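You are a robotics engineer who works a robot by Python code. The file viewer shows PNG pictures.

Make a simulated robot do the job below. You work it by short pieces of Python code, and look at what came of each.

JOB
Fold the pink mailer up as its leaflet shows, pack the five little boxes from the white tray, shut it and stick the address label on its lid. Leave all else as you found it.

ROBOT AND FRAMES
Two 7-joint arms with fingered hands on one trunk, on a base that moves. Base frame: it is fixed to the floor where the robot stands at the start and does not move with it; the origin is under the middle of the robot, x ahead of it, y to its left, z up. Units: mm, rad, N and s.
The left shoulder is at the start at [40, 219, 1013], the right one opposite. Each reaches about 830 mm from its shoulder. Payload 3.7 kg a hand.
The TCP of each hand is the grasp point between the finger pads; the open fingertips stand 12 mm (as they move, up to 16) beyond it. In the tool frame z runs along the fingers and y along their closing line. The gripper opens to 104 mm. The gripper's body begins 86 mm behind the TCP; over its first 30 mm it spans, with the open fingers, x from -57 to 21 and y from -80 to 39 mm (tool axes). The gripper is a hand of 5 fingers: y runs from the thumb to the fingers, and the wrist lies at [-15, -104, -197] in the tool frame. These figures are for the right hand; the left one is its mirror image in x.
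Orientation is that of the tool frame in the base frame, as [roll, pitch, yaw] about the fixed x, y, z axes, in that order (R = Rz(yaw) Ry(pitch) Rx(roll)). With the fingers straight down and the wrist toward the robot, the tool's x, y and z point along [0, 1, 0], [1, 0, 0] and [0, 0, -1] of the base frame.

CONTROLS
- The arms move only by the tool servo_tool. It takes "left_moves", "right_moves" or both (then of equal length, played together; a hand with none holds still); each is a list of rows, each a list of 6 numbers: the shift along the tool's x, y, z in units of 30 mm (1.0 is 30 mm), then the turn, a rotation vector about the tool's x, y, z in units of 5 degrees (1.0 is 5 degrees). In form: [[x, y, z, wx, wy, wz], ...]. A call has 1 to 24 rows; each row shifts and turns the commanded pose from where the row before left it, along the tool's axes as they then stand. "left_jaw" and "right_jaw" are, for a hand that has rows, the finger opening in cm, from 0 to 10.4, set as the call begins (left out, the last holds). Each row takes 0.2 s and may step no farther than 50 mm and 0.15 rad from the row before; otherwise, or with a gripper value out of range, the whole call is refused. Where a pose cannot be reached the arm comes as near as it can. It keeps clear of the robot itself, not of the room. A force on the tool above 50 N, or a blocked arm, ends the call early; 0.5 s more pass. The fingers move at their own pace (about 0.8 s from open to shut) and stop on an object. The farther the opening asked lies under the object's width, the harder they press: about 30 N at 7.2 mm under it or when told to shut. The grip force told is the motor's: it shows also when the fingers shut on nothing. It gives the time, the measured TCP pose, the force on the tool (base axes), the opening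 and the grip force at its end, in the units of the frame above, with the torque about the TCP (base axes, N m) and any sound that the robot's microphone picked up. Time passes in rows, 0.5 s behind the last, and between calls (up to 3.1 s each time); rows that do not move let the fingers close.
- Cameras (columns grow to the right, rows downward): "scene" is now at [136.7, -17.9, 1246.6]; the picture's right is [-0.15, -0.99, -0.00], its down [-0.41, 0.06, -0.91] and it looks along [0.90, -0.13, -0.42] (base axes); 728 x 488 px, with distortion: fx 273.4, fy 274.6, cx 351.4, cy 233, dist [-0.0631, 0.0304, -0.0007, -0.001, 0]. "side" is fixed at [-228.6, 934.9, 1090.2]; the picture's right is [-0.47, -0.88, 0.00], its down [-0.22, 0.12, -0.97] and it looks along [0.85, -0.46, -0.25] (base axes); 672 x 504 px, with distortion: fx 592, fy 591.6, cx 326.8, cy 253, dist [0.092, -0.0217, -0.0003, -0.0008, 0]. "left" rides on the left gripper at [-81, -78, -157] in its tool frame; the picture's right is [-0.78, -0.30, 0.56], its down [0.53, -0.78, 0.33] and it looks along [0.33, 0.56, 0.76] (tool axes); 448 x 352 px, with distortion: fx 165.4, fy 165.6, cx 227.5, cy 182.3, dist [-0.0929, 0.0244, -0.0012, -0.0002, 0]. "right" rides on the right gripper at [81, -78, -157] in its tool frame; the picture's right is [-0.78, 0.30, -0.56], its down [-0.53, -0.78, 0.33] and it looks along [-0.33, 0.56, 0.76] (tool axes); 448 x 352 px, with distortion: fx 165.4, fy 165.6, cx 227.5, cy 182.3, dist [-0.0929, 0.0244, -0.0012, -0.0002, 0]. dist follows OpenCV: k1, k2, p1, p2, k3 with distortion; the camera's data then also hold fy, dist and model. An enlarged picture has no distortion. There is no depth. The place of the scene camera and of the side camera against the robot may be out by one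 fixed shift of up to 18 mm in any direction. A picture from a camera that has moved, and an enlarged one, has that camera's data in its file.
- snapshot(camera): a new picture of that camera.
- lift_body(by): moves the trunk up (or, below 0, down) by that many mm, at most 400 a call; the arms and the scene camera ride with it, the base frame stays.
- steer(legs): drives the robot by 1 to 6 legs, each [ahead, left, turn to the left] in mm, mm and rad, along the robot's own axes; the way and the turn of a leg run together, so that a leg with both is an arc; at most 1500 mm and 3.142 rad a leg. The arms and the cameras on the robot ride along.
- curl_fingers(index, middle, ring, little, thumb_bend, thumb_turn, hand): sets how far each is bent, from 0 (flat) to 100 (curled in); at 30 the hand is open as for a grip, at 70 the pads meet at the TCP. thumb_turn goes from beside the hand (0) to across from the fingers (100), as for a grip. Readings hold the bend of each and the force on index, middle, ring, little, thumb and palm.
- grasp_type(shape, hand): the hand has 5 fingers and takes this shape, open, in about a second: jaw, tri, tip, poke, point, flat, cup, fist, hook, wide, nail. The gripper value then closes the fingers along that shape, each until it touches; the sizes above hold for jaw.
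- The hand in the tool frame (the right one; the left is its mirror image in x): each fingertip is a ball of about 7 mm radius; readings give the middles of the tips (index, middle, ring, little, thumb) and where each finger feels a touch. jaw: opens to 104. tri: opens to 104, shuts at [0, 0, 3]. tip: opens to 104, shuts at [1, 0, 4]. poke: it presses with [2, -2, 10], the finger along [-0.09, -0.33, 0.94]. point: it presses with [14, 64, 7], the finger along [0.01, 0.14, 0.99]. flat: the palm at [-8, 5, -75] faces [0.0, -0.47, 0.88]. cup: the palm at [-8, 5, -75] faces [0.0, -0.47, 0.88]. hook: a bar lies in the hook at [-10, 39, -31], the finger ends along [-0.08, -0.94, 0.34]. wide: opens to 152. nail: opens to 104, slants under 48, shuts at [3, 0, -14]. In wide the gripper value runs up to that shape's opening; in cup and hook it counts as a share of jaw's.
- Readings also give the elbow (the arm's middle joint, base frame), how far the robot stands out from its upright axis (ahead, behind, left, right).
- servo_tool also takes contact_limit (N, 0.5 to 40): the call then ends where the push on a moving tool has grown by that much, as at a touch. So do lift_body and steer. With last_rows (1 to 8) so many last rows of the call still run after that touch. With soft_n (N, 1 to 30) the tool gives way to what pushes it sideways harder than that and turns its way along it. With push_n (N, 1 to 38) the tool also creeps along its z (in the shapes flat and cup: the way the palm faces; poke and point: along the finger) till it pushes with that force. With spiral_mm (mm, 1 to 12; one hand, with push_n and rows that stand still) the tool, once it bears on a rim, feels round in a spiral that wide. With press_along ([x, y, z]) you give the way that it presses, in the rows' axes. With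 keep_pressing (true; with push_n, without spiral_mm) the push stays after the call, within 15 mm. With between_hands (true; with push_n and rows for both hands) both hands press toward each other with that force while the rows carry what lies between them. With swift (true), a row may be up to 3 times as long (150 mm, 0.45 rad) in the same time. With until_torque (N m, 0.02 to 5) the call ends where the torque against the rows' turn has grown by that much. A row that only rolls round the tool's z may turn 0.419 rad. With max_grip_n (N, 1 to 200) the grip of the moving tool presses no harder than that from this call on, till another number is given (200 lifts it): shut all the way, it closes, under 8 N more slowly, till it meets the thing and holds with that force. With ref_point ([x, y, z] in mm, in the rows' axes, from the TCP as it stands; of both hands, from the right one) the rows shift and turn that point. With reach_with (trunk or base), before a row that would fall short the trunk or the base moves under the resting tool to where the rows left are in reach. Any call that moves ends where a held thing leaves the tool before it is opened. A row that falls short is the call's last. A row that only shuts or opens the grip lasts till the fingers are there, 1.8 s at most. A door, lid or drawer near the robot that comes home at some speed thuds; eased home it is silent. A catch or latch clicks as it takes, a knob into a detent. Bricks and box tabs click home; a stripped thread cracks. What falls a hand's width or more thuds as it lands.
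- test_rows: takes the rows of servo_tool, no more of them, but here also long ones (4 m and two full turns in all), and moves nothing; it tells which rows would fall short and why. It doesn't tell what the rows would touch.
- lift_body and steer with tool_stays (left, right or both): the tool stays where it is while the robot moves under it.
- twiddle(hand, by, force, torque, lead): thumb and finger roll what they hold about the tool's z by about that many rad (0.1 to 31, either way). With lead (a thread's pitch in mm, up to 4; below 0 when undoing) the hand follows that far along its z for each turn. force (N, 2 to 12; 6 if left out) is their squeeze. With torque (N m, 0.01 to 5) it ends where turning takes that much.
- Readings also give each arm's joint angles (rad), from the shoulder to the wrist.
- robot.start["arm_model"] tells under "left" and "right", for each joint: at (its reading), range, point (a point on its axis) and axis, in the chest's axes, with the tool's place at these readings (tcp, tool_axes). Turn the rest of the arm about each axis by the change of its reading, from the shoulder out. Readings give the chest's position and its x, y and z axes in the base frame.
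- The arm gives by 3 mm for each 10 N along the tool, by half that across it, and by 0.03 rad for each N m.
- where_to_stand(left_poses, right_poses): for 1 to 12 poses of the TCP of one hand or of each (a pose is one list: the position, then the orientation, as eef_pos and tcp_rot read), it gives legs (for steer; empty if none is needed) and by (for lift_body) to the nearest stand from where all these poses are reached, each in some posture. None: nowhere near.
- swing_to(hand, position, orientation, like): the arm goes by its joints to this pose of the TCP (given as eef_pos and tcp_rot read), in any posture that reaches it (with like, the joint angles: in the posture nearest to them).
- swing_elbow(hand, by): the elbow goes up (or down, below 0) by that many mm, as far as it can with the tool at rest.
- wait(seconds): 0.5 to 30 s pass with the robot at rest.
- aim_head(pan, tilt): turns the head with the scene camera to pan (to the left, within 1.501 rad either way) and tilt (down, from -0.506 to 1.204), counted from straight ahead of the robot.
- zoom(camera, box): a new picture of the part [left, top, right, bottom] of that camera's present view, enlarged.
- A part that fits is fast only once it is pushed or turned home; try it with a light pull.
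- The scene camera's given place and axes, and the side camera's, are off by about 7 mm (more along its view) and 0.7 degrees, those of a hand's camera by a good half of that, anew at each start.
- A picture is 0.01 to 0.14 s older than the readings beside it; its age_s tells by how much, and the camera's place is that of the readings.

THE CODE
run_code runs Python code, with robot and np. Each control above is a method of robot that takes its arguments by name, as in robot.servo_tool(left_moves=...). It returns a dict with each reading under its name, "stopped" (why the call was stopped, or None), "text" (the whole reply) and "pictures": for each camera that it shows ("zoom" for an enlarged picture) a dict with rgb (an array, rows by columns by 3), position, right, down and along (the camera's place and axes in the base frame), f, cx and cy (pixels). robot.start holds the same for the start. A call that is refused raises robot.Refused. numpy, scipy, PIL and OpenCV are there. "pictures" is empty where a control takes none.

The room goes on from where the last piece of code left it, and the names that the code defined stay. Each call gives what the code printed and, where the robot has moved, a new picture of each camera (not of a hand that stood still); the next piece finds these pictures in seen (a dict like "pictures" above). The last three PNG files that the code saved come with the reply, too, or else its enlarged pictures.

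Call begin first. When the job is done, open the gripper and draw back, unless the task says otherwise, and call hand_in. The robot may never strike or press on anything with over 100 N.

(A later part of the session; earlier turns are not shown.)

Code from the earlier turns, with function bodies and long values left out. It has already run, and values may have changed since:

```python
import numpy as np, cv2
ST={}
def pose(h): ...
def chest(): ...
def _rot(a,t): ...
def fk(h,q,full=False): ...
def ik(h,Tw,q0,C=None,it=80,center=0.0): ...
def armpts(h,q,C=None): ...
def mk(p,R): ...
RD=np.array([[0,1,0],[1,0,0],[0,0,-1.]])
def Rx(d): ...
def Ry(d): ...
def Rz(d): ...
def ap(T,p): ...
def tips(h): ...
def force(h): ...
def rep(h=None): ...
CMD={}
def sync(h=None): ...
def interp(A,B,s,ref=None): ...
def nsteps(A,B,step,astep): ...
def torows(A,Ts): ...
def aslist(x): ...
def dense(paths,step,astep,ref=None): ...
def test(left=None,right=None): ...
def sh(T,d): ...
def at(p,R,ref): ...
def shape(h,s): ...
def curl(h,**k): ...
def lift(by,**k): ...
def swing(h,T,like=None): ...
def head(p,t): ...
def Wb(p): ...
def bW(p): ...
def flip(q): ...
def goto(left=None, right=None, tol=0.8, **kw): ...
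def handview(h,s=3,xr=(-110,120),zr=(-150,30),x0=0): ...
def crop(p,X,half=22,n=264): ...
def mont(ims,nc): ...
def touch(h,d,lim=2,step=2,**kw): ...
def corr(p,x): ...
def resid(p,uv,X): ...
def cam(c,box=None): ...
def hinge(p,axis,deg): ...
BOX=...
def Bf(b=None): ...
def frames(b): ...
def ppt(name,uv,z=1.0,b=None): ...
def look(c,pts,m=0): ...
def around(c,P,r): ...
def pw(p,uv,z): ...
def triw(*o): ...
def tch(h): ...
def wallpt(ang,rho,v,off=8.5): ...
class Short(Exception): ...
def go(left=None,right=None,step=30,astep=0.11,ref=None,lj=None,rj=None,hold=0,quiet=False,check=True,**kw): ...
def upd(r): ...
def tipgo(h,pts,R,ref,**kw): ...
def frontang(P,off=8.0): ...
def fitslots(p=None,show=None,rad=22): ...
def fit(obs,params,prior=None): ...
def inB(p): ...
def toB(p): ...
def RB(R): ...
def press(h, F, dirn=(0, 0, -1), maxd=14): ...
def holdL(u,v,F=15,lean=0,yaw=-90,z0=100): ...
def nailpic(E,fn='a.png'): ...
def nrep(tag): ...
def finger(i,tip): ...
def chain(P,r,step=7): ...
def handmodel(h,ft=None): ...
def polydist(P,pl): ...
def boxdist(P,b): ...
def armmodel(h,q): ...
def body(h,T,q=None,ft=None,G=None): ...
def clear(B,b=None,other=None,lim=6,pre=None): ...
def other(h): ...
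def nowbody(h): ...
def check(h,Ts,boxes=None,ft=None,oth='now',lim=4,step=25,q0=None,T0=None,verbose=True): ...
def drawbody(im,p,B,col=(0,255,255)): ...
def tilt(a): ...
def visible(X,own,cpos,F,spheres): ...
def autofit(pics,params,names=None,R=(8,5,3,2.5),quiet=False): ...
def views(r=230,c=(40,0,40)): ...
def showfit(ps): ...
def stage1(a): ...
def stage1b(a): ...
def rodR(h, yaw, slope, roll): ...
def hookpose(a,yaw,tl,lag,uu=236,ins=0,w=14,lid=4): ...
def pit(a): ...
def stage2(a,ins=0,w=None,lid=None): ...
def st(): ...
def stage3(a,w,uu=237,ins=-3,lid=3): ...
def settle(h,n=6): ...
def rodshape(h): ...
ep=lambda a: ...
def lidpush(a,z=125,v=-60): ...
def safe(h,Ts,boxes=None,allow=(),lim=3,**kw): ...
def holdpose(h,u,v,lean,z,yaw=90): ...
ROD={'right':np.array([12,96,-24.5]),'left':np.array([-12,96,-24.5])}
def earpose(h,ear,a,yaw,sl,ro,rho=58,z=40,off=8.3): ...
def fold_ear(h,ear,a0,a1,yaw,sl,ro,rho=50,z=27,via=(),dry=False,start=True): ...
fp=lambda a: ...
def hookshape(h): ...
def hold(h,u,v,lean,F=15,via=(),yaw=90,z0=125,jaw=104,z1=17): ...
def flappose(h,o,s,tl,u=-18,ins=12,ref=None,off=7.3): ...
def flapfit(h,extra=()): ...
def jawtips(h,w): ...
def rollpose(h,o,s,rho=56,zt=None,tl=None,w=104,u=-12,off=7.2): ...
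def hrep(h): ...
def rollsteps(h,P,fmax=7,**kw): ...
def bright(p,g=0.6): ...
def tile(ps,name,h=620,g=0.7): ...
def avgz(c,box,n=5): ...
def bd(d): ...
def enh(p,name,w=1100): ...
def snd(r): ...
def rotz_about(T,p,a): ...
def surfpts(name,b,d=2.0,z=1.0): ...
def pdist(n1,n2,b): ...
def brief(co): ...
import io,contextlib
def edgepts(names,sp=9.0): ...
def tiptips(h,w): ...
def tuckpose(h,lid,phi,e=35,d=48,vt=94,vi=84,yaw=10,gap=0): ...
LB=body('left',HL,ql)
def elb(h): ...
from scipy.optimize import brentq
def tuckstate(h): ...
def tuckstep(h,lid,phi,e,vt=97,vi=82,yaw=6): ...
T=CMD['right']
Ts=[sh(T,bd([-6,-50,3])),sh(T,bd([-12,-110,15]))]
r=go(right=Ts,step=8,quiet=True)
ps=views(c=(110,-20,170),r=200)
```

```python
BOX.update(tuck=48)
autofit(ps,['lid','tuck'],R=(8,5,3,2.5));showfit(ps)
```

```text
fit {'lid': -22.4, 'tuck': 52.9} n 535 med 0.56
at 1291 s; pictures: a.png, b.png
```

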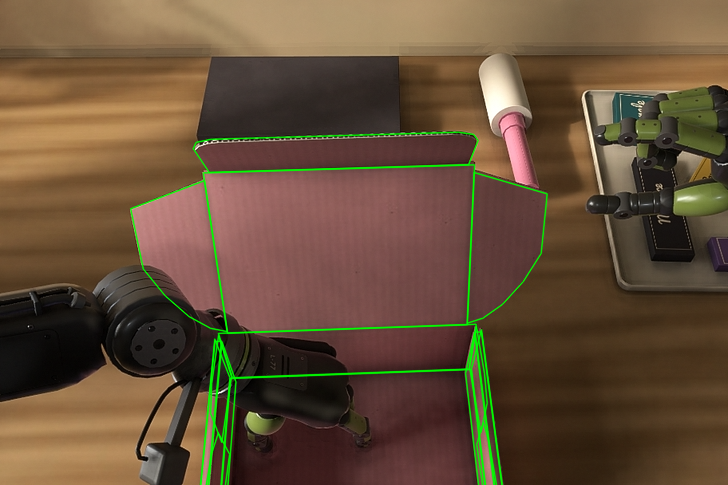

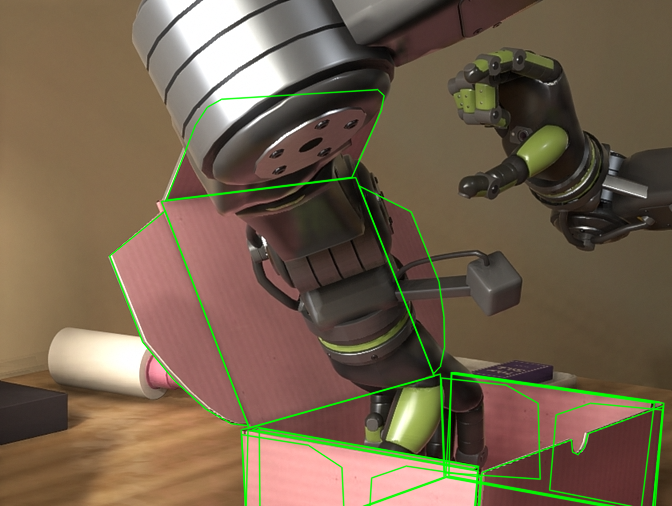

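```python
Tn=mk(inB([80,-300,290]),RB(Rz(90)@Ry(-50)@RD));safe('right',[Tn]);goto(right=Tn,step=15);print(elb('right'))
rod=rodshape('right')
def wingpose(h,phi,lid=None,s=88,w=46,yaw=None,slope=15,roll=0,off=6.5,ref=None):
    n='wL' if h=='left' else 'wR';sg=1 if h=='left' else -1
    b=dict(BOX,**{n:phi})
    if lid is not None:b['lid']=lid
    if yaw is None: yaw=92-0.22*max(phi,0)
    return at(ppt(n,(154.3+s,sg*(112+w)),-off,b),rodR(h,-sg*yaw,slope,roll),ROD[h] if ref is None else ref),b
for slope,roll in [(15,0),(25,0),(25,-20),(25,20)]:
    print(slope,roll)
    qq=np.array(ST['right_joint angles']);Tp=pose('right')
    T0,b=wingpose('right',BOX['wR'],off=26,slope=slope,roll=roll)
    L=[(sh(T0,bd([0,-60,30])),b),(T0,b)]+[wingpose('right',p_,lid=l_,slope=slope,roll=roll) for p_,l_ in[(0,-17),(30,-12),(60,-12),(90,-18),(120,-24)]]
    for Tn,b in L:
        qq,res=check('right',[Tn],[b],lim=3,q0=qq,T0=Tp,verbose=False);Tp=Tn
        Bd=body('right',Tn,qq);c=clear(Bd,b,nowbody('left'),lim=40)
        print(round(b['wR']),np.round(qq,2),{'/'.join(k):v for k,v in c.items() if v<12 or k[1] in('disp','tray','table')})
```

```text
[-145. -431.  307.]
right [[9.0, 66.1, 0.1], [-10.3, -7.0, -57.2], [-24.3, -9.8, -61.6], [-36.2, -8.8, -66.7], [13.1, 33.3, -30.2]]
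15 0
-6 [ 1.16  0.36 -0.53  0.06  1.62 -1.77 -2.08] {}
-6 [ 1.1   0.27 -0.46  0.06  1.57 -1.66 -2.08] {}
0 [ 1.1   0.28 -0.46  0.06  1.58 -1.7  -2.08] {'index/wR': 9.2}
30 [ 1.07  0.32 -0.48  0.06  1.65 -1.72 -2.05] {}
60 [ 1.04  0.33 -0.54  0.06  1.78 -1.69 -2.02] {}
90 [ 1.02  0.3  -0.6   0.06  1.89 -1.62 -1.97] {}
120 [ 1.01  0.26 -0.81  0.06  2.13 -1.52 -1.93] {'index/wR': 6.4}
25 0
-6 [ 1.23  0.35 -0.71  0.06  1.65 -1.7  -2.05] {}
-6 [ 1.17  0.25 -0.71  0.06  1.66 -1.6  -2.02] {}
0 [ 1.18  0.27 -0.74  0.06  1.69 -1.67 -2.02] {'index/wR': 8.6}
30 [ 1.16  0.31 -0.8   0.06  1.8  -1.68 -1.97] {}
60 [ 1.14  0.32 -0.96  0.06  2.   -1.66 -1.92] {}
90 [ 1.13  0.29 -1.22  0.06  2.28 -1.59 -1.85] {}
120 [ 1.14  0.25 -1.58  0.06  2.66 -1.48 -1.77] {}
25 -20
-6 [ 1.15  0.41 -0.66  0.27  1.68 -1.63 -2.26] {}
-6 [ 1.01  0.38 -0.65  0.51  1.68 -1.51 -2.12] {}
0 [ 0.87  0.52 -0.62  0.87  1.71 -1.49 -1.95] {'index/wR': 11.5}
30 [ 0.67  0.67 -0.56  1.26  1.73 -1.35 -1.71] {}
60 [ 0.52  0.77 -0.52  1.53  1.7  -1.19 -1.51] {}
90 [ 0.46  0.8  -0.53  1.69  1.59 -1.05 -1.31] {}
120 [ 0.44  0.78 -0.56  1.78  1.43 -0.94 -1.09] {'index/wR': 11.8}
25 20
-6 [ 1.12  0.43 -0.7   0.3   1.67 -1.75 -1.6 ] {}
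-6 [ 1.16  0.26 -0.71  0.06  1.64 -1.66 -1.7 ] {}
0 [ 1.16  0.28 -0.74  0.06  1.67 -1.73 -1.7 ] {'index/wR': 1.8}
30 [ 1.14  0.31 -0.79  0.06  1.78 -1.74 -1.65] {'index/wR': 8.7}
60 [ 1.11  0.31 -0.94  0.06  1.97 -1.71 -1.6 ] {}
90 [ 1.1   0.29 -1.18  0.06  2.25 -1.64 -1.53] {}
120 [ 1.1   0.24 -1.53  0.06  2.63 -1.54 -1.46] {}
at 1302 s; pictures: scene, right, side
```

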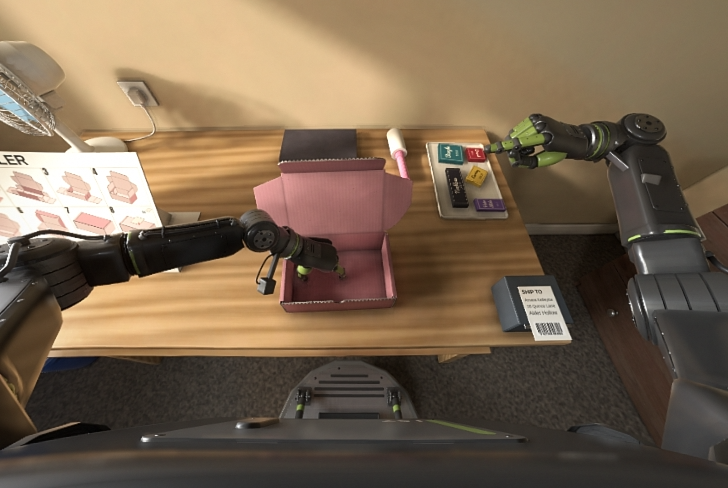

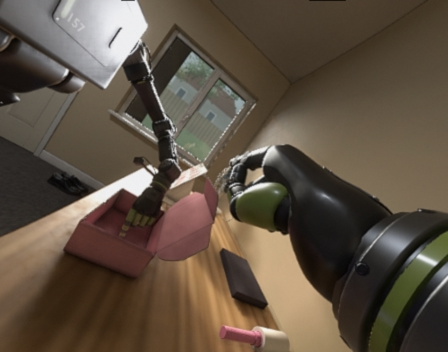

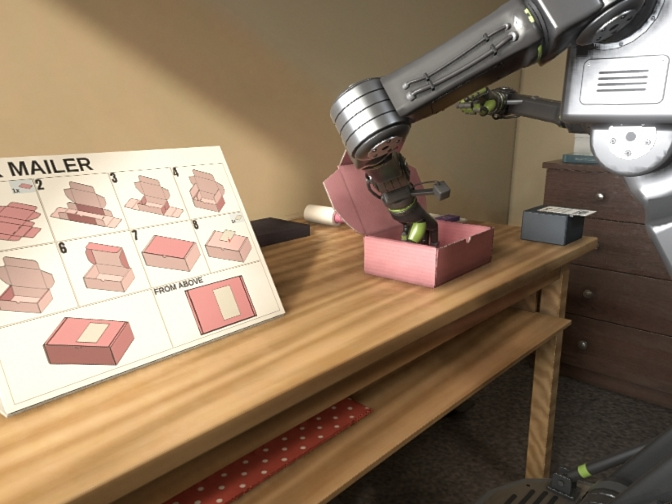

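```python
r=go(left=sh(CMD['left'],[0,0,20]),step=10,quiet=True);sync('left')
goto(left=holdpose('left',0,42,0,125),step=15)
r=robot.steer(legs=[[58,0,0]],tool_stays='both');upd(r);print(r['stopped'])
r=robot.lift_body(by=-60,tool_stays='both');upd(r);sync('left');sync('right');print(r['stopped'],bW(np.array(ST['chest position'])).round(0))
def rodfix(h):
    for i in range(4):
        curl(h,index=0,middle=100,ring=100,little=100);upd(robot.wait(seconds=1.0));settle(h)
        if ST[h+'_bend'][0]<5: break
    print(h,ST[h+'_fingertips'],ST[h+'_bend'])
rodfix('right')
ps=views(c=(70,0,140),r=200);autofit(ps,['u','v','yaw','back','lid','wR','wL','tuck'],R=(5,3,2.5));showfit(ps)
for slope,roll in [(15,0),(25,0),(25,-20)]:
    print(slope,roll)
    qq=np.array(ST['right_joint angles']);Tp=pose('right')
    T0,b=wingpose('right',BOX['wR'],off=26,slope=slope,roll=roll)
    L=[(sh(T0,bd([0,-50,20])),b),(T0,b)]+[wingpose('right',p_,lid=l_,slope=slope,roll=roll) for p_,l_ in[(0,-17),(30,-12),(60,-12),(90,-18),(120,-24)]]
    for Tn,b in L:
        qq,res=check('right',[Tn],[b],lim=3,q0=qq,T0=Tp,verbose=False);Tp=Tn
        Bd=body('right',Tn,qq);c=clear(Bd,b,LB,lim=40)
        print(round(b['wR']),np.round(qq,2),{'/'.join(k):v for k,v in c.items() if v<12 or k[1] in('disp','tray','table')})
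```

```text
None
None [-298.   -3.  410.]
right [[11.7, 99.0, -28.1], [-10.3, -7.0, -57.2], [-24.3, -9.8, -61.6], [-36.2, -8.8, -66.7], [14.1, 35.2, -38.2]] [0.0, 100.0, 100.0, 100.0, 100.0, 91.0]
fit {'u': 21.8, 'v': 21.8, 'yaw': 3.1, 'back': 85.4, 'lid': -23.8, 'wR': -4.1, 'wL': -1.0, 'tuck': 53.7} n 740 med 0.55
15 0
-4 [ 0.83  0.64 -0.54  0.9   1.9  -1.68 -1.64] {}
-4 [ 0.77  0.58 -0.56  1.    1.87 -1.57 -1.59] {'index/wR': 7.9}
0 [ 0.67  0.67 -0.52  1.21  1.91 -1.54 -1.49] {'index/wR': -7.2}
30 [ 0.47  0.81 -0.43  1.52  1.95 -1.37 -1.34] {'index/wR': -2.1}
60 [ 0.29  0.9  -0.37  1.75  1.93 -1.18 -1.21] {'index/wR': -2.0}
90 [ 0.21  0.93 -0.36  1.91  1.84 -1.   -1.05] {'index/wR': -1.7}
120 [ 0.19  0.92 -0.41  2.01  1.66 -0.84 -0.85] {'index/wR': -0.7}
25 0
-4 [ 0.86  0.69 -0.59  1.05  1.8  -1.65 -1.51] {}
-4 [ 0.81  0.63 -0.62  1.14  1.77 -1.55 -1.45] {'index/wR': 4.9}
0 [ 0.73  0.72 -0.58  1.33  1.8  -1.53 -1.36] {'index/wR': -8.8}
30 [ 0.55  0.86 -0.5   1.61  1.83 -1.38 -1.19] {'index/wR': -2.3}
60 [ 0.41  0.96 -0.45  1.84  1.8  -1.21 -1.03] {'index/wR': -2.6}
90 [ 0.35  0.99 -0.45  1.98  1.69 -1.07 -0.83] {'index/wR': -2.4}
120 [ 0.35  0.96 -0.49  2.07  1.51 -0.98 -0.6 ] {'index/wR': -1.6}
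25 -20
-4 [ 0.83  0.68 -0.53  1.09  1.77 -1.6  -1.81] {}
-4 [ 0.79  0.62 -0.56  1.18  1.73 -1.51 -1.75] {'index/wR': 0.2}
0 [ 0.71  0.7  -0.52  1.36  1.76 -1.49 -1.66] {'index/wR': -8.1}
30 [ 0.53  0.83 -0.44  1.64  1.77 -1.35 -1.49] {'index/wR': -6.1}
60 [ 0.39  0.92 -0.38  1.86  1.73 -1.19 -1.31] {'index/wR': -3.5}
90 [ 0.33  0.95 -0.39  2.    1.6  -1.07 -1.11] {'index/wR': -2.9}
120 [ 0.34  0.92 -0.44  2.09  1.41 -0.99 -0.87] {'index/wR': -1.5}
at 1312 s; pictures: scene, right, left, side, a.png, b.png
```

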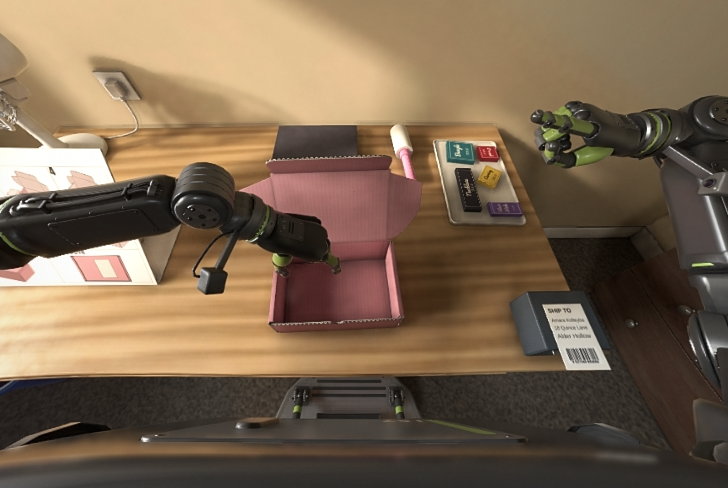

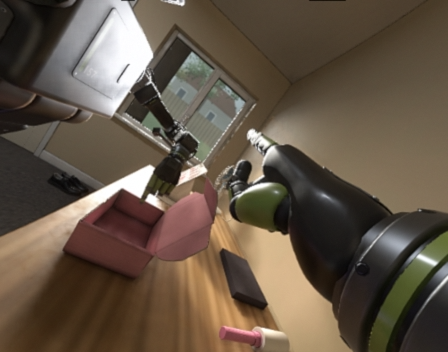

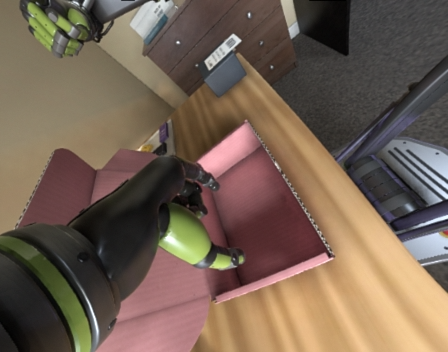

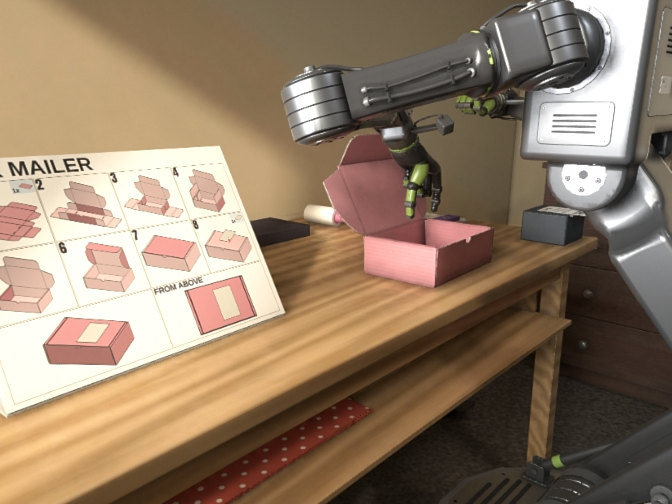

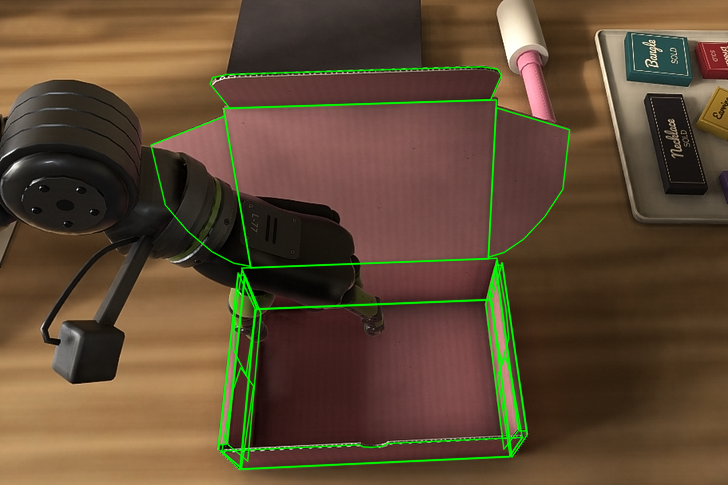

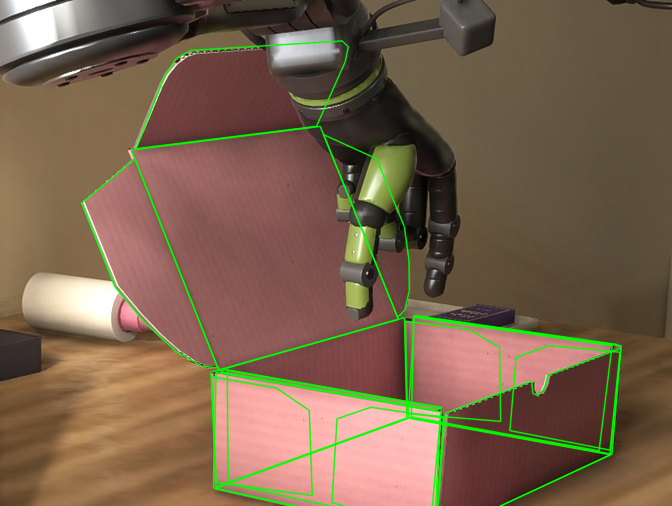

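```python
hold('left',0,42,0,F=17,jaw=76,z1=22)
T0,b=wingpose('right',BOX['wR'],off=28)
Ts=[sh(T0,bd([0,-55,25])),T0];safe('right',Ts)
goto(right=Ts[0],step=20);goto(right=T0,step=8);hrep('right');print(elb('right'))
def wingrun(h,L,**kw):
    for p_,l_ in L:
        Tn,b=wingpose(h,p_,lid=l_,**kw)
        r=go(**{h:Tn},step=4,astep=0.04,quiet=True);BOX.update(b)
        n='wL' if h=='left' else 'wR';loc=ap(np.linalg.inv(frames(BOX)[n]),tips(h)[0])
        print(p_,l_,r['stopped'],ST[h+'_finger forces'],force(h).round(1),elb(h),np.round([loc[0]-154.3,abs(loc[1])-112,loc[2]],0),snd(r))
        if r['stopped'] or max(ST[h+'_finger forces'])>7 or elb(h)[2]<165: return False
    return True
wingrun('right',[(0,-21),(12,-17),(28,-15),(45,-15),(60,-16)])
ps=views(c=(90,-60,150),r=170);autofit(ps,['lid','wR','back'],R=(14,10,7,5,3,2.5));showfit(ps)
print(ap(np.linalg.inv(frames(BOX)['wR']),tips('right')[0]).round(1))
```

```text
press left 7.6 mm [-2.3  1.7 17.9] [7.7, 0.0, 0.0, 0.1, 9.6, 0.1] 76.9
   tips [[156.0, -157.4, 137.0], [181.7, -263.8, 122.7], [155.8, -218.4, 123.7]] ff [0.0, 0.1, 0.1, 0.1, 0.1, 0.0] w 47.0 F [-0.1  0.1  0.8]
[ -59. -385.  226.]
0 -21 None [0.5, 0.0, 0.0, 0.1, 0.0, 0.1] [ 0.2  0.8 -1.1] [ -84. -405.  220.] [93. 44. -6.] []
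12 -17 None [1.0, 0.0, 0.1, 0.0, 0.0, 0.0] [ 1.6  0.3 -1.1] [-105. -420.  216.] [86. 46. -8.] []
28 -15 None [0.7, 0.0, 0.1, 0.1, 0.1, 0.0] [ 1.   0.2 -0.9] [-134. -442.  213.] [92. 44. -9.] []
45 -15 None [1.7, 0.0, 0.0, 0.1, 0.0, 0.0] [ 0.8 -1.  -1.2] [-156. -455.  214.] [94. 44. -5.] []
60 -16 None [1.6, 0.0, 0.0, 0.0, 0.0, 0.0] [ 1.1 -1.6  0.3] [-171. -460.  217.] [89. 44. -6.] []
fit {'lid': -26.1, 'wR': 62.8, 'back': 91.4} n 364 med 0.72
[ 243.3 -154.7   -8.6]
at 1339 s; pictures: scene, right, left, side, a.png, b.png
```

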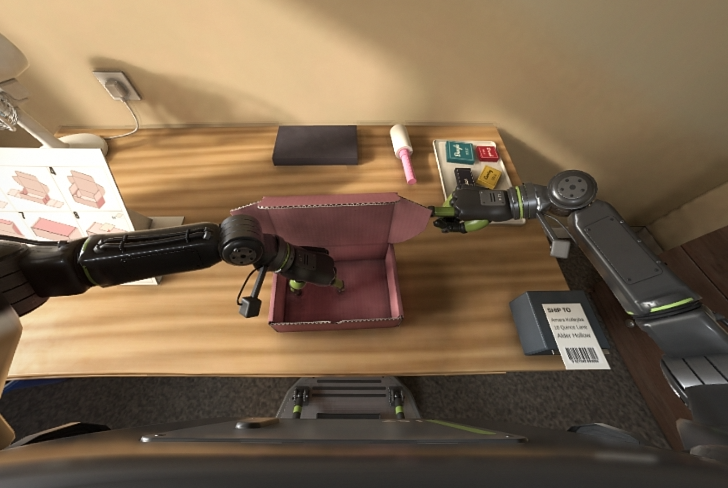

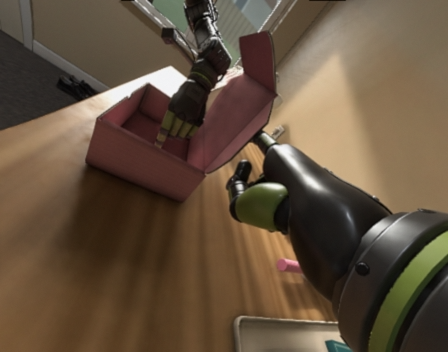

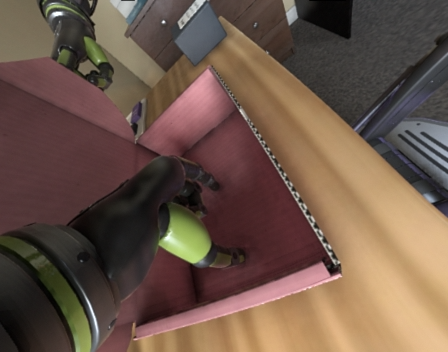

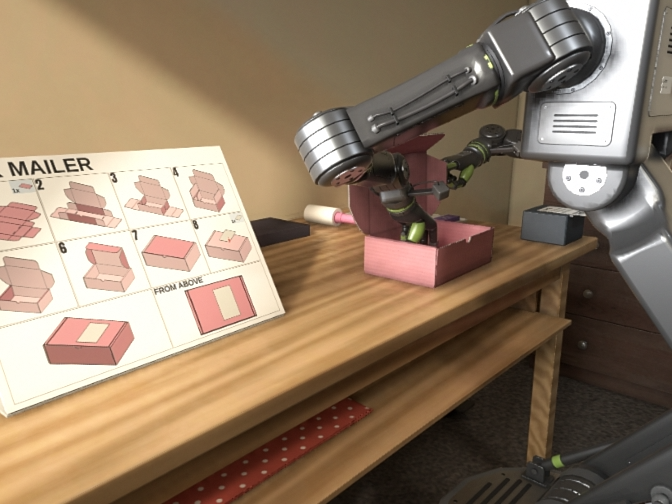

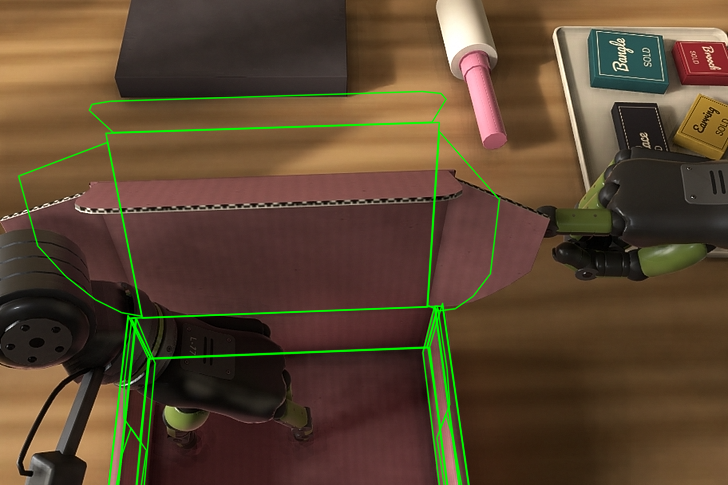

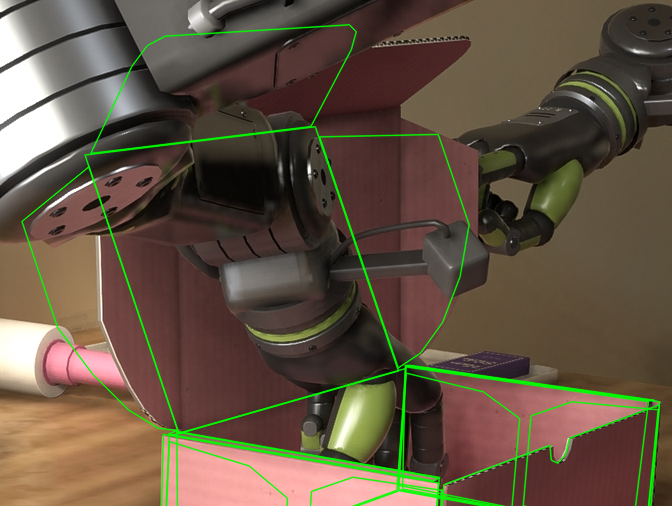

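```python
def gridfit(ps,cands,params,R=(6,4,3,2.5)):
    best=None
    for c in cands:
        B0=dict(BOX);BOX.update(c)
        s_=io.StringIO()
        with contextlib.redirect_stdout(s_): autofit(ps,params,R=R)
        print(s_.getvalue().strip());BOX.clear();BOX.update(B0)
BOX.update(lid=2,wR=25,back=88,tuck=53)
autofit(ps,['lid','wR','back'],R=(14,10,7,5,3,2.5));showfit(ps)
print(ap(np.linalg.inv(frames(BOX)['wR']),tips('right')[0]).round(1))
print(clear(nowbody('left'),BOX,lim=25))
```

```text
fit {'lid': -7.8, 'wR': 15.0, 'back': 93.4} n 532 med 0.74
[ 249.6 -139.4   -7.5]
{('index', 'base'): -0.2, ('thumb', 'base'): 0.2, ('little', 'back'): 23.0, ('palm', 'back'): 22.9, ('little', 'lid'): 23.0, ('palm', 'lid'): 18.8, ('wrist', 'lid'): 24.5, ('wrist', 'tuck'): 20.4, ('fore', 'tuck'): 24.6, ('wrist', 'wL'): 18.6, ('fore', 'wL'): 24.2, ('thumb', 'eFL'): 12.3, ('thumb', 'eBL'): 18.5, ('thumb', 'oL'): 18.1, ('thenar', 'sL'): 21.5, ('thumb', 'iL'): 10.2, ('thenar', 'iL'): 20.4, ('index', 'table'): 1.8, ('thumb', 'table'): 2.2}
at 1339 s; pictures: a.png, b.png
```

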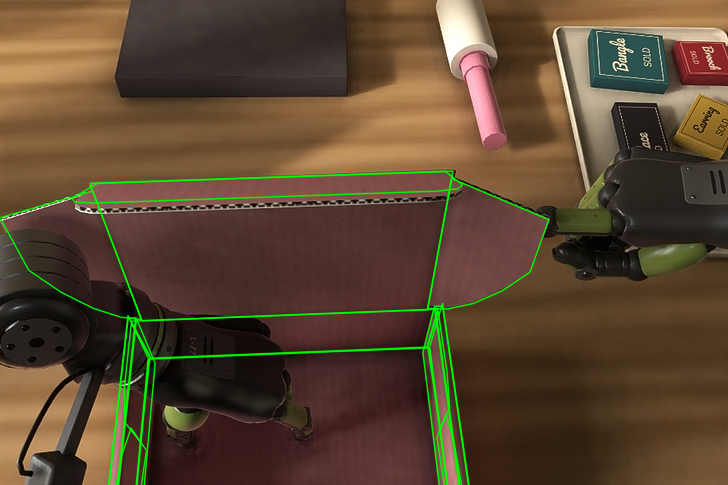

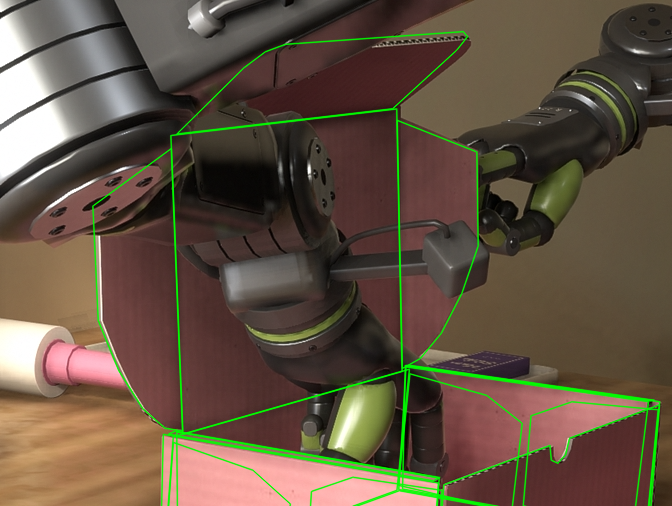

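```python
def wingloop(h,n,dphi=14,w=54,s=80,target=120,slope=15,dl=0):
    nm='wL' if h=='left' else 'wR';sg=1 if h=='left' else -1
    for i in range(n):
        phi=min(BOX[nm]+dphi,target+3)
        Tn,b=wingpose(h,phi,s=s,w=w,slope=slope,ref=ST[h+'_fingertips'][0])
        r=go(**{h:Tn},step=4,astep=0.04,quiet=True)
        BOX[nm]+=0.7*(phi-BOX[nm])
        ps=views(c=(80,sg*50,150),r=170);autofit(ps,['lid',nm,'back'],R=(9,6,4,2.5),quiet=True)
        loc=ap(np.linalg.inv(frames(BOX)[nm]),tips(h)[0])
        print({k:round(BOX[k],1) for k in('back','lid',nm)},np.round([loc[0]-154.3,abs(loc[1])-112,loc[2]],0),r['stopped'],ST[h+'_finger forces'][0],force(h).round(1),elb(h)[2],snd(r))
        if r['stopped'] or max(ST[h+'_finger forces'])>6 or elb(h)[2]<165 or abs(loc[2]+7)>6 or BOX[nm]>target-2: break
    return ps
Tn,b=wingpose('right',BOX['wR'],s=82,w=54,ref=ST['right_fingertips'][0]);go(right=Tn,step=4,astep=0.04,quiet=True)
BOX.update(wR=24,lid=-12,back=91)
ps=views(c=(80,-50,150),r=170);autofit(ps,['lid','wR','back'],R=(12,9,6,4,2.5))
ps=wingloop('right',3);showfit(ps)
```

```text
fit {'lid': -26.0, 'wR': 10.2, 'back': 104.1} n 447 med 0.69
{'back': 94.3, 'lid': -0.8, 'wR': 18.1} [82. 50. -8.] None 1.9 [ 1.5 -1.4 -0.7] 217.0 []
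{'back': 94.1, 'lid': 4.7, 'wR': 23.9} [84. 51. -9.] None 2.7 [ 1.6 -0.3  0.7] 220.0 []
{'back': 94.0, 'lid': 5.2, 'wR': 39.6} [79. 52. -8.] None 2.7 [ 2.1 -0.4  2. ] 223.0 []
at 1345 s; pictures: scene, right, side, a.png, b.png
```

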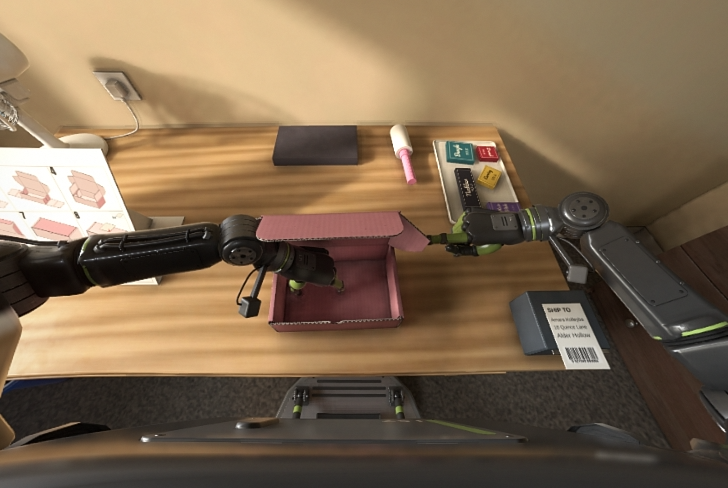

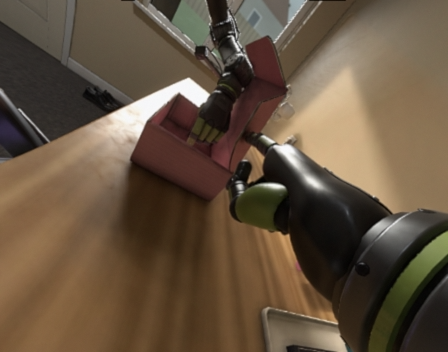

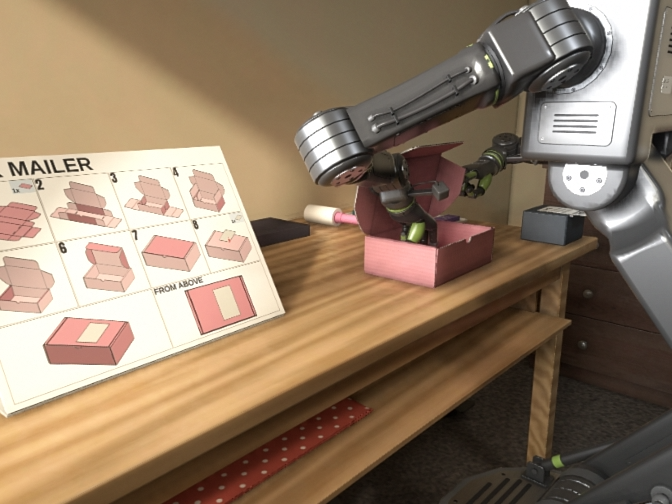

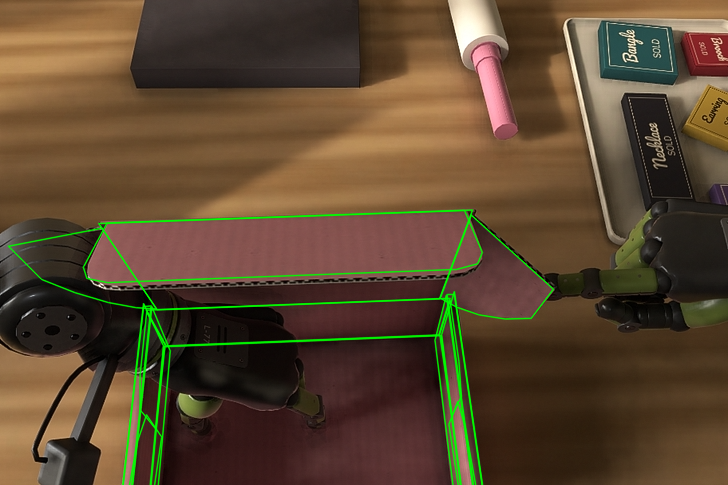

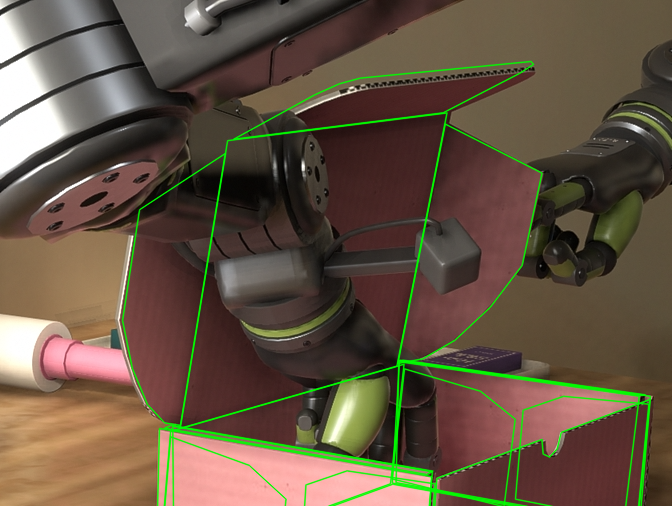

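```python
def wingloop(h,n,dphi=14,w=54,s=80,target=120,slope=15,dl=0):
    nm='wL' if h=='left' else 'wR';sg=1 if h=='left' else -1
    for i in range(n):
        phi=min(BOX[nm]+dphi,target+2)
        Tn,b=wingpose(h,phi,lid=BOX['lid']-dl,s=s,w=w,slope=slope,ref=ST[h+'_fingertips'][0])
        r=go(**{h:Tn},step=4,astep=0.04,quiet=True)
        BOX[nm]+=0.8*(phi-BOX[nm]);BOX['lid']-=dl*0.5
        ps=views(c=(80,sg*40,140),r=190);autofit(ps,['lid',nm],R=(9,6),quiet=True);autofit(ps,['u','v','yaw','lid',nm,'back','tuck'],R=(4,2.5),quiet=True)
        loc=ap(np.linalg.inv(frames(BOX)[nm]),tips(h)[0])
        print({k:round(BOX[k],1) for k in('u','v','yaw','back','lid',nm,'tuck')},np.round([loc[0]-154.3,abs(loc[1])-112,loc[2]],0),r['stopped'],ST[h+'_finger forces'][0],force(h).round(1),elb(h)[2],snd(r))
        if r['stopped'] or max(ST[h+'_finger forces'])>6 or elb(h)[2]<165 or abs(loc[2]+7)>6 or BOX[nm]>target-2: break
    return ps
ps=wingloop('right',3,dphi=15,dl=2);showfit(ps)
```

```text
{'u': 22.0, 'v': 21.6, 'yaw': 2.8, 'back': 94.3, 'lid': 4.4, 'wR': 52.6, 'tuck': 56.0} [83. 50. -7.] None 2.6 [ 4.  -1.3  1.2] 233.0 []
{'u': 21.7, 'v': 21.7, 'yaw': 2.8, 'back': 94.1, 'lid': 4.7, 'wR': 68.3, 'tuck': 56.1} [ 86.  48. -10.] None 2.4 [ 2.2 -2.6  0.6] 237.0 []
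{'u': 21.8, 'v': 21.8, 'yaw': 2.8, 'back': 94.1, 'lid': 4.8, 'wR': 87.2, 'tuck': 56.0} [ 81.  50. -10.] None 1.9 [ 0.9 -1.6  0.7] 237.0 []
at 1350 s; pictures: scene, right, side, a.png, b.png
```

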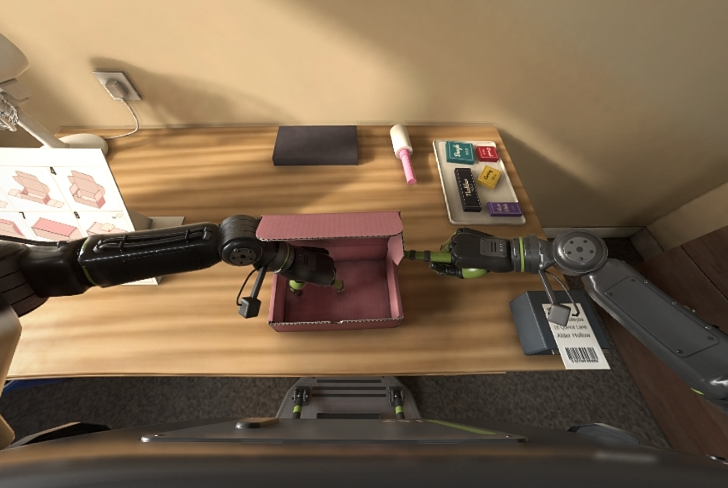

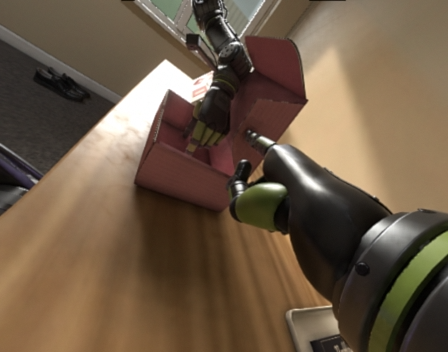

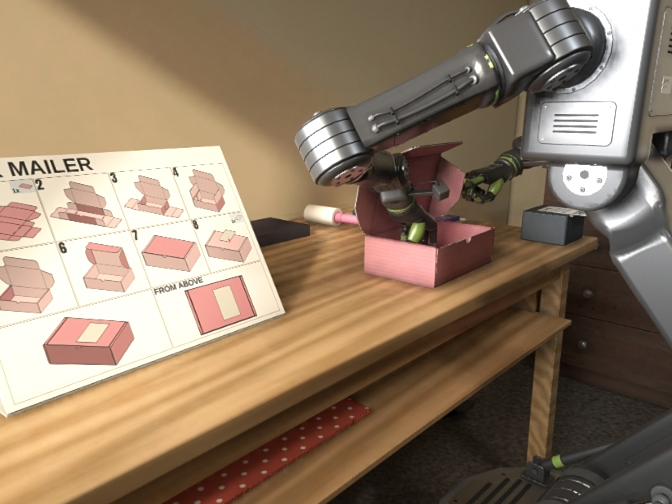

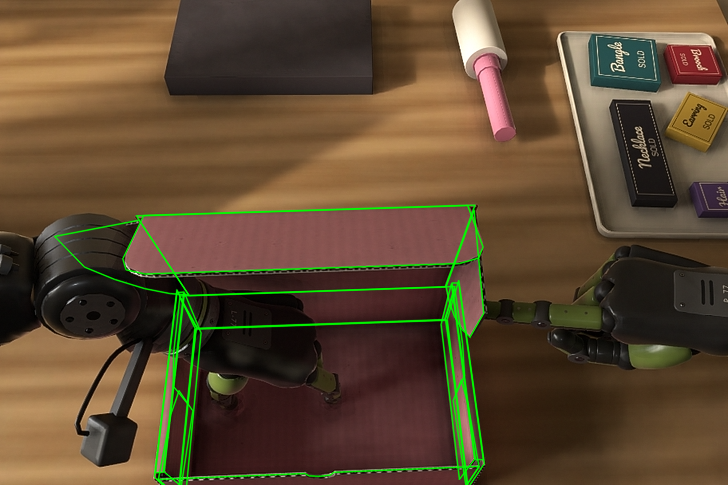

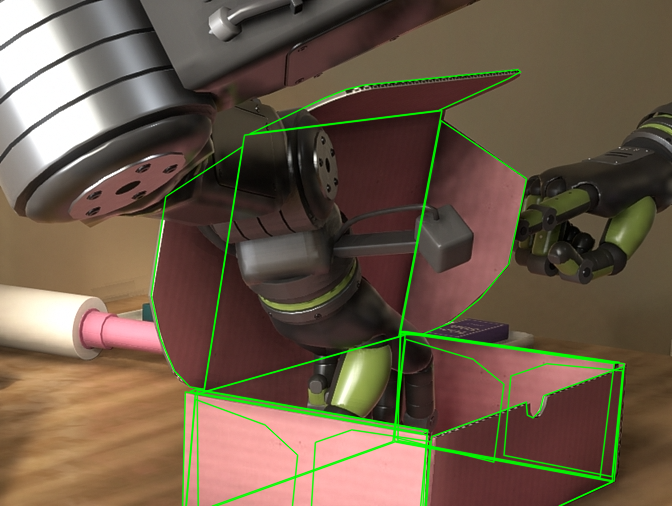

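```python
ps=wingloop('right',4,dphi=12,dl=4,target=115);showfit(ps)
```

```text
{'u': 21.1, 'v': 21.8, 'yaw': 2.7, 'back': 92.8, 'lid': -2.0, 'wR': 102.3, 'tuck': 56.1} [86. 56. -8.] None 1.3 [-1.2 -1.8 -0.5] 238.0 []
{'u': 21.2, 'v': 21.6, 'yaw': 2.5, 'back': 91.6, 'lid': -4.2, 'wR': 114.5, 'tuck': 55.4} [74. 54. -7.] None 1.8 [ 0.2 -1.9 -0.4] 236.0 []
at 1353 s; pictures: scene, right, side, a.png, b.png
```

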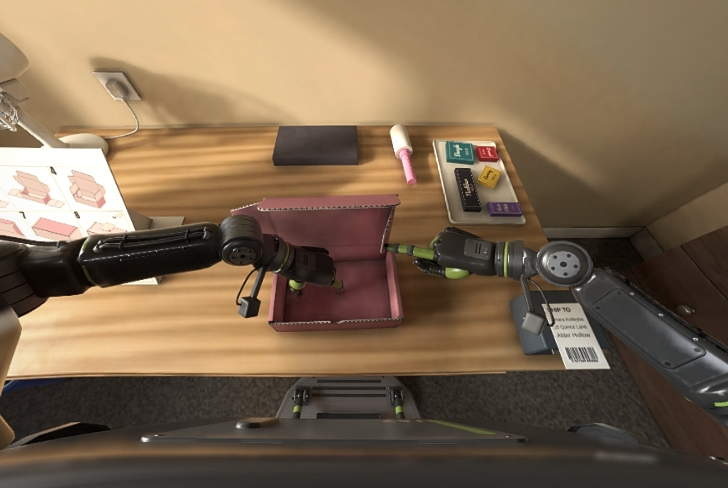

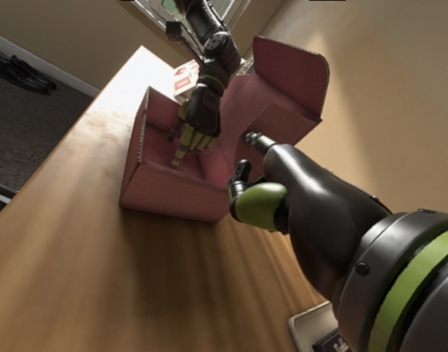

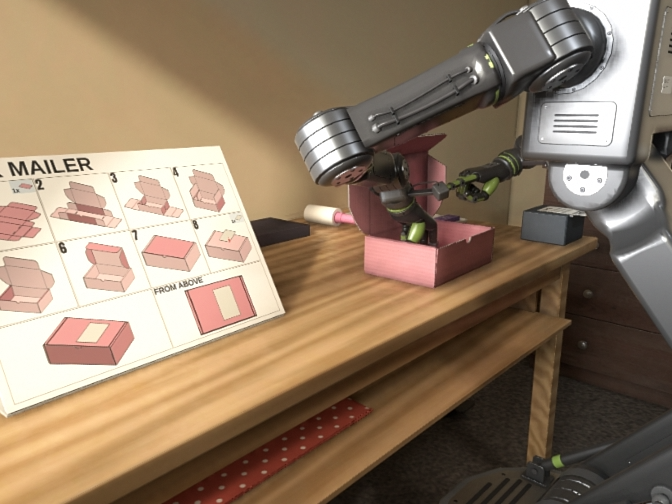

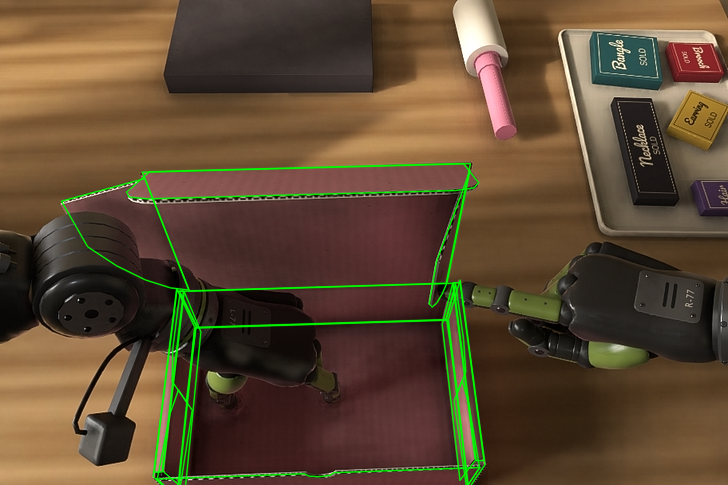

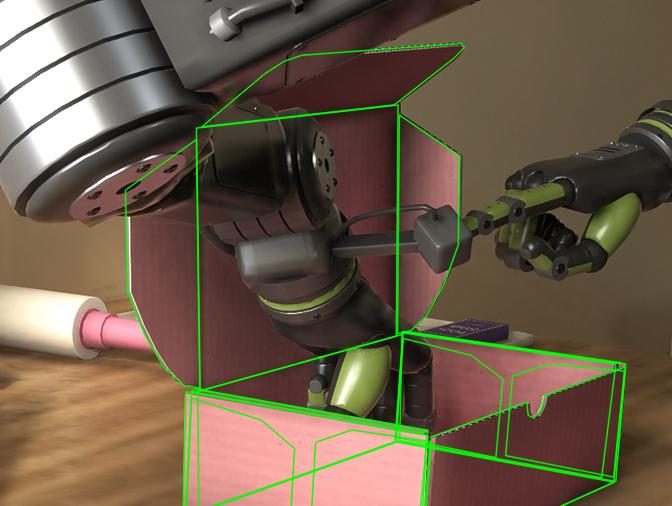

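```python
def wingoff(h,L):
    nm='wL' if h=='left' else 'wR';sg=1 if h=='left' else -1;l0=BOX['lid']
    for p_,dl in L:
        Tn,b=wingpose(h,p_,lid=l0-dl,s=82,w=50,ref=ST[h+'_fingertips'][0]);go(**{h:Tn},step=4,astep=0.04,quiet=True);print(p_,ST[h+'_finger forces'][0],end='; ')
    go(**{h:sh(CMD[h],bd([0,sg*15,0]))},step=5,hold=1,quiet=True)
wingoff('right',[(100,4),(88,7),(76,9),(66,10)])
BOX.update(wR=82,lid=-14,back=90)
ps=views(c=(80,-40,140),r=190);autofit(ps,['lid','wR'],R=(12,9,6));autofit(ps,['u','v','yaw','lid','wR','wL','back','tuck'],R=(4,2.5));showfit(ps)
```

```text
100 1.3; 88 0.7; 76 0.1; 66 0.1; fit {'lid': -13.0, 'wR': 83.3} n 496 med 1.06
fit {'u': 21.5, 'v': 21.6, 'yaw': 2.3, 'lid': -19.5, 'wR': 83.8, 'wL': -8.5, 'back': 94.0, 'tuck': 57.3} n 483 med 0.7
at 1361 s; pictures: scene, right, side, a.png, b.png
```

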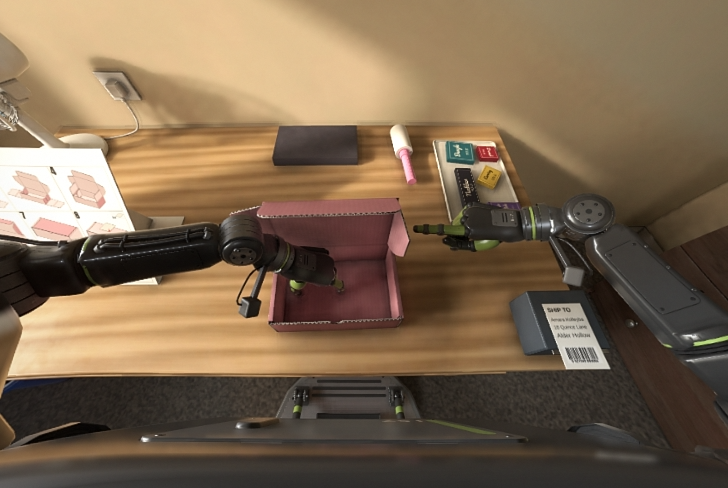

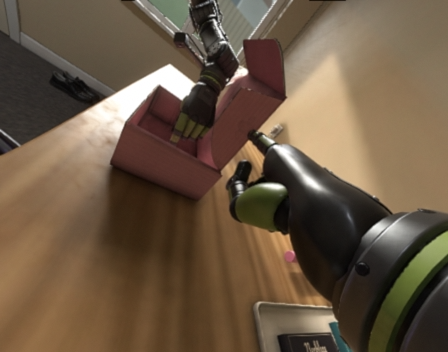

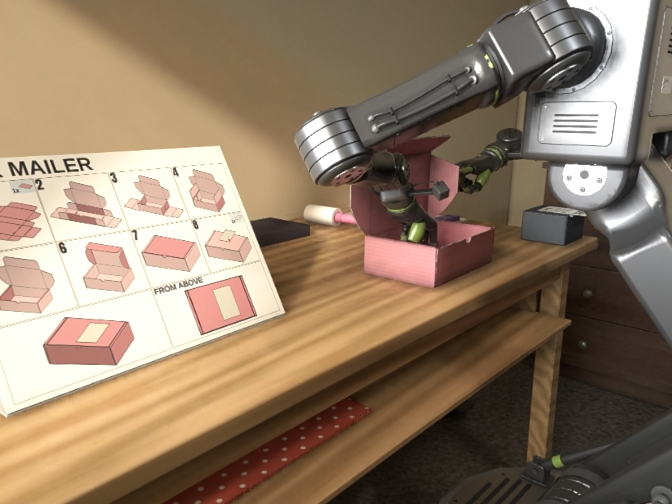

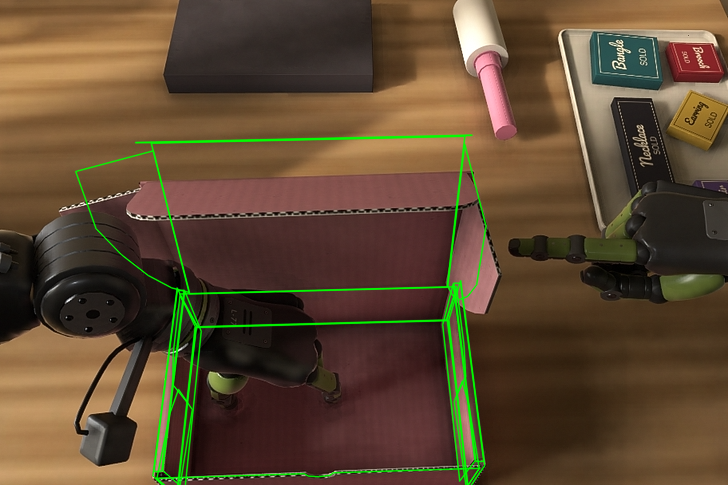

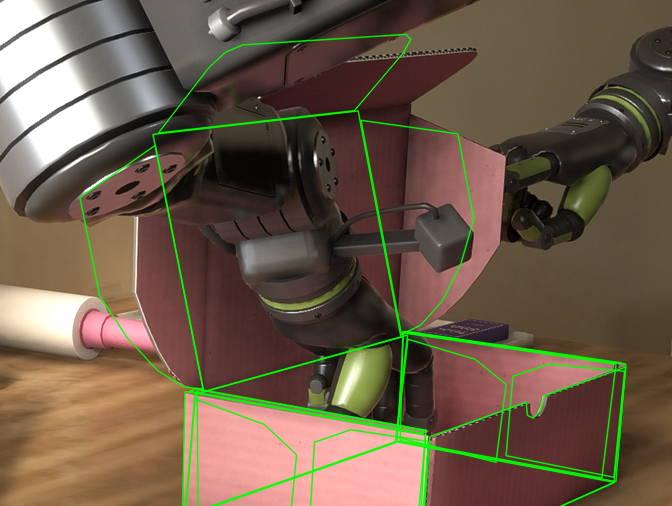

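```python
import itertools,re
def mfit(ps,cands,params,R=(7,4,2.5),final=None):
    B0=dict(BOX);best=None
    for vals in itertools.product(*cands.values()):
        BOX.update(B0);BOX.update(zip(cands,vals));s_=io.StringIO()
        with contextlib.redirect_stdout(s_): autofit(ps,params,R=R)
        m=re.search(r' n (\d+) med ([\d.]+)',s_.getvalue());sc=float(m.group(2))/int(m.group(1))*500
        if best is None or sc<best[0]: best=(sc,dict(BOX))
    BOX.update(best[1]);autofit(ps,final or params,R=(3,2.5))
BOX.update(wL=-1,tuck=55,back=92,yaw=2.6)
mfit(ps,dict(lid=[-8,-2,3],wR=[70,80]),['lid','wR'],final=['u','v','yaw','lid','wR','wL','back','tuck']);showfit(ps)
```

```text
fit {'u': 21.5, 'v': 21.8, 'yaw': 2.6, 'lid': -2.6, 'wR': 78.2, 'wL': -0.8, 'back': 92.5, 'tuck': 55.7} n 623 med 0.57
at 1361 s; pictures: a.png, b.png
```

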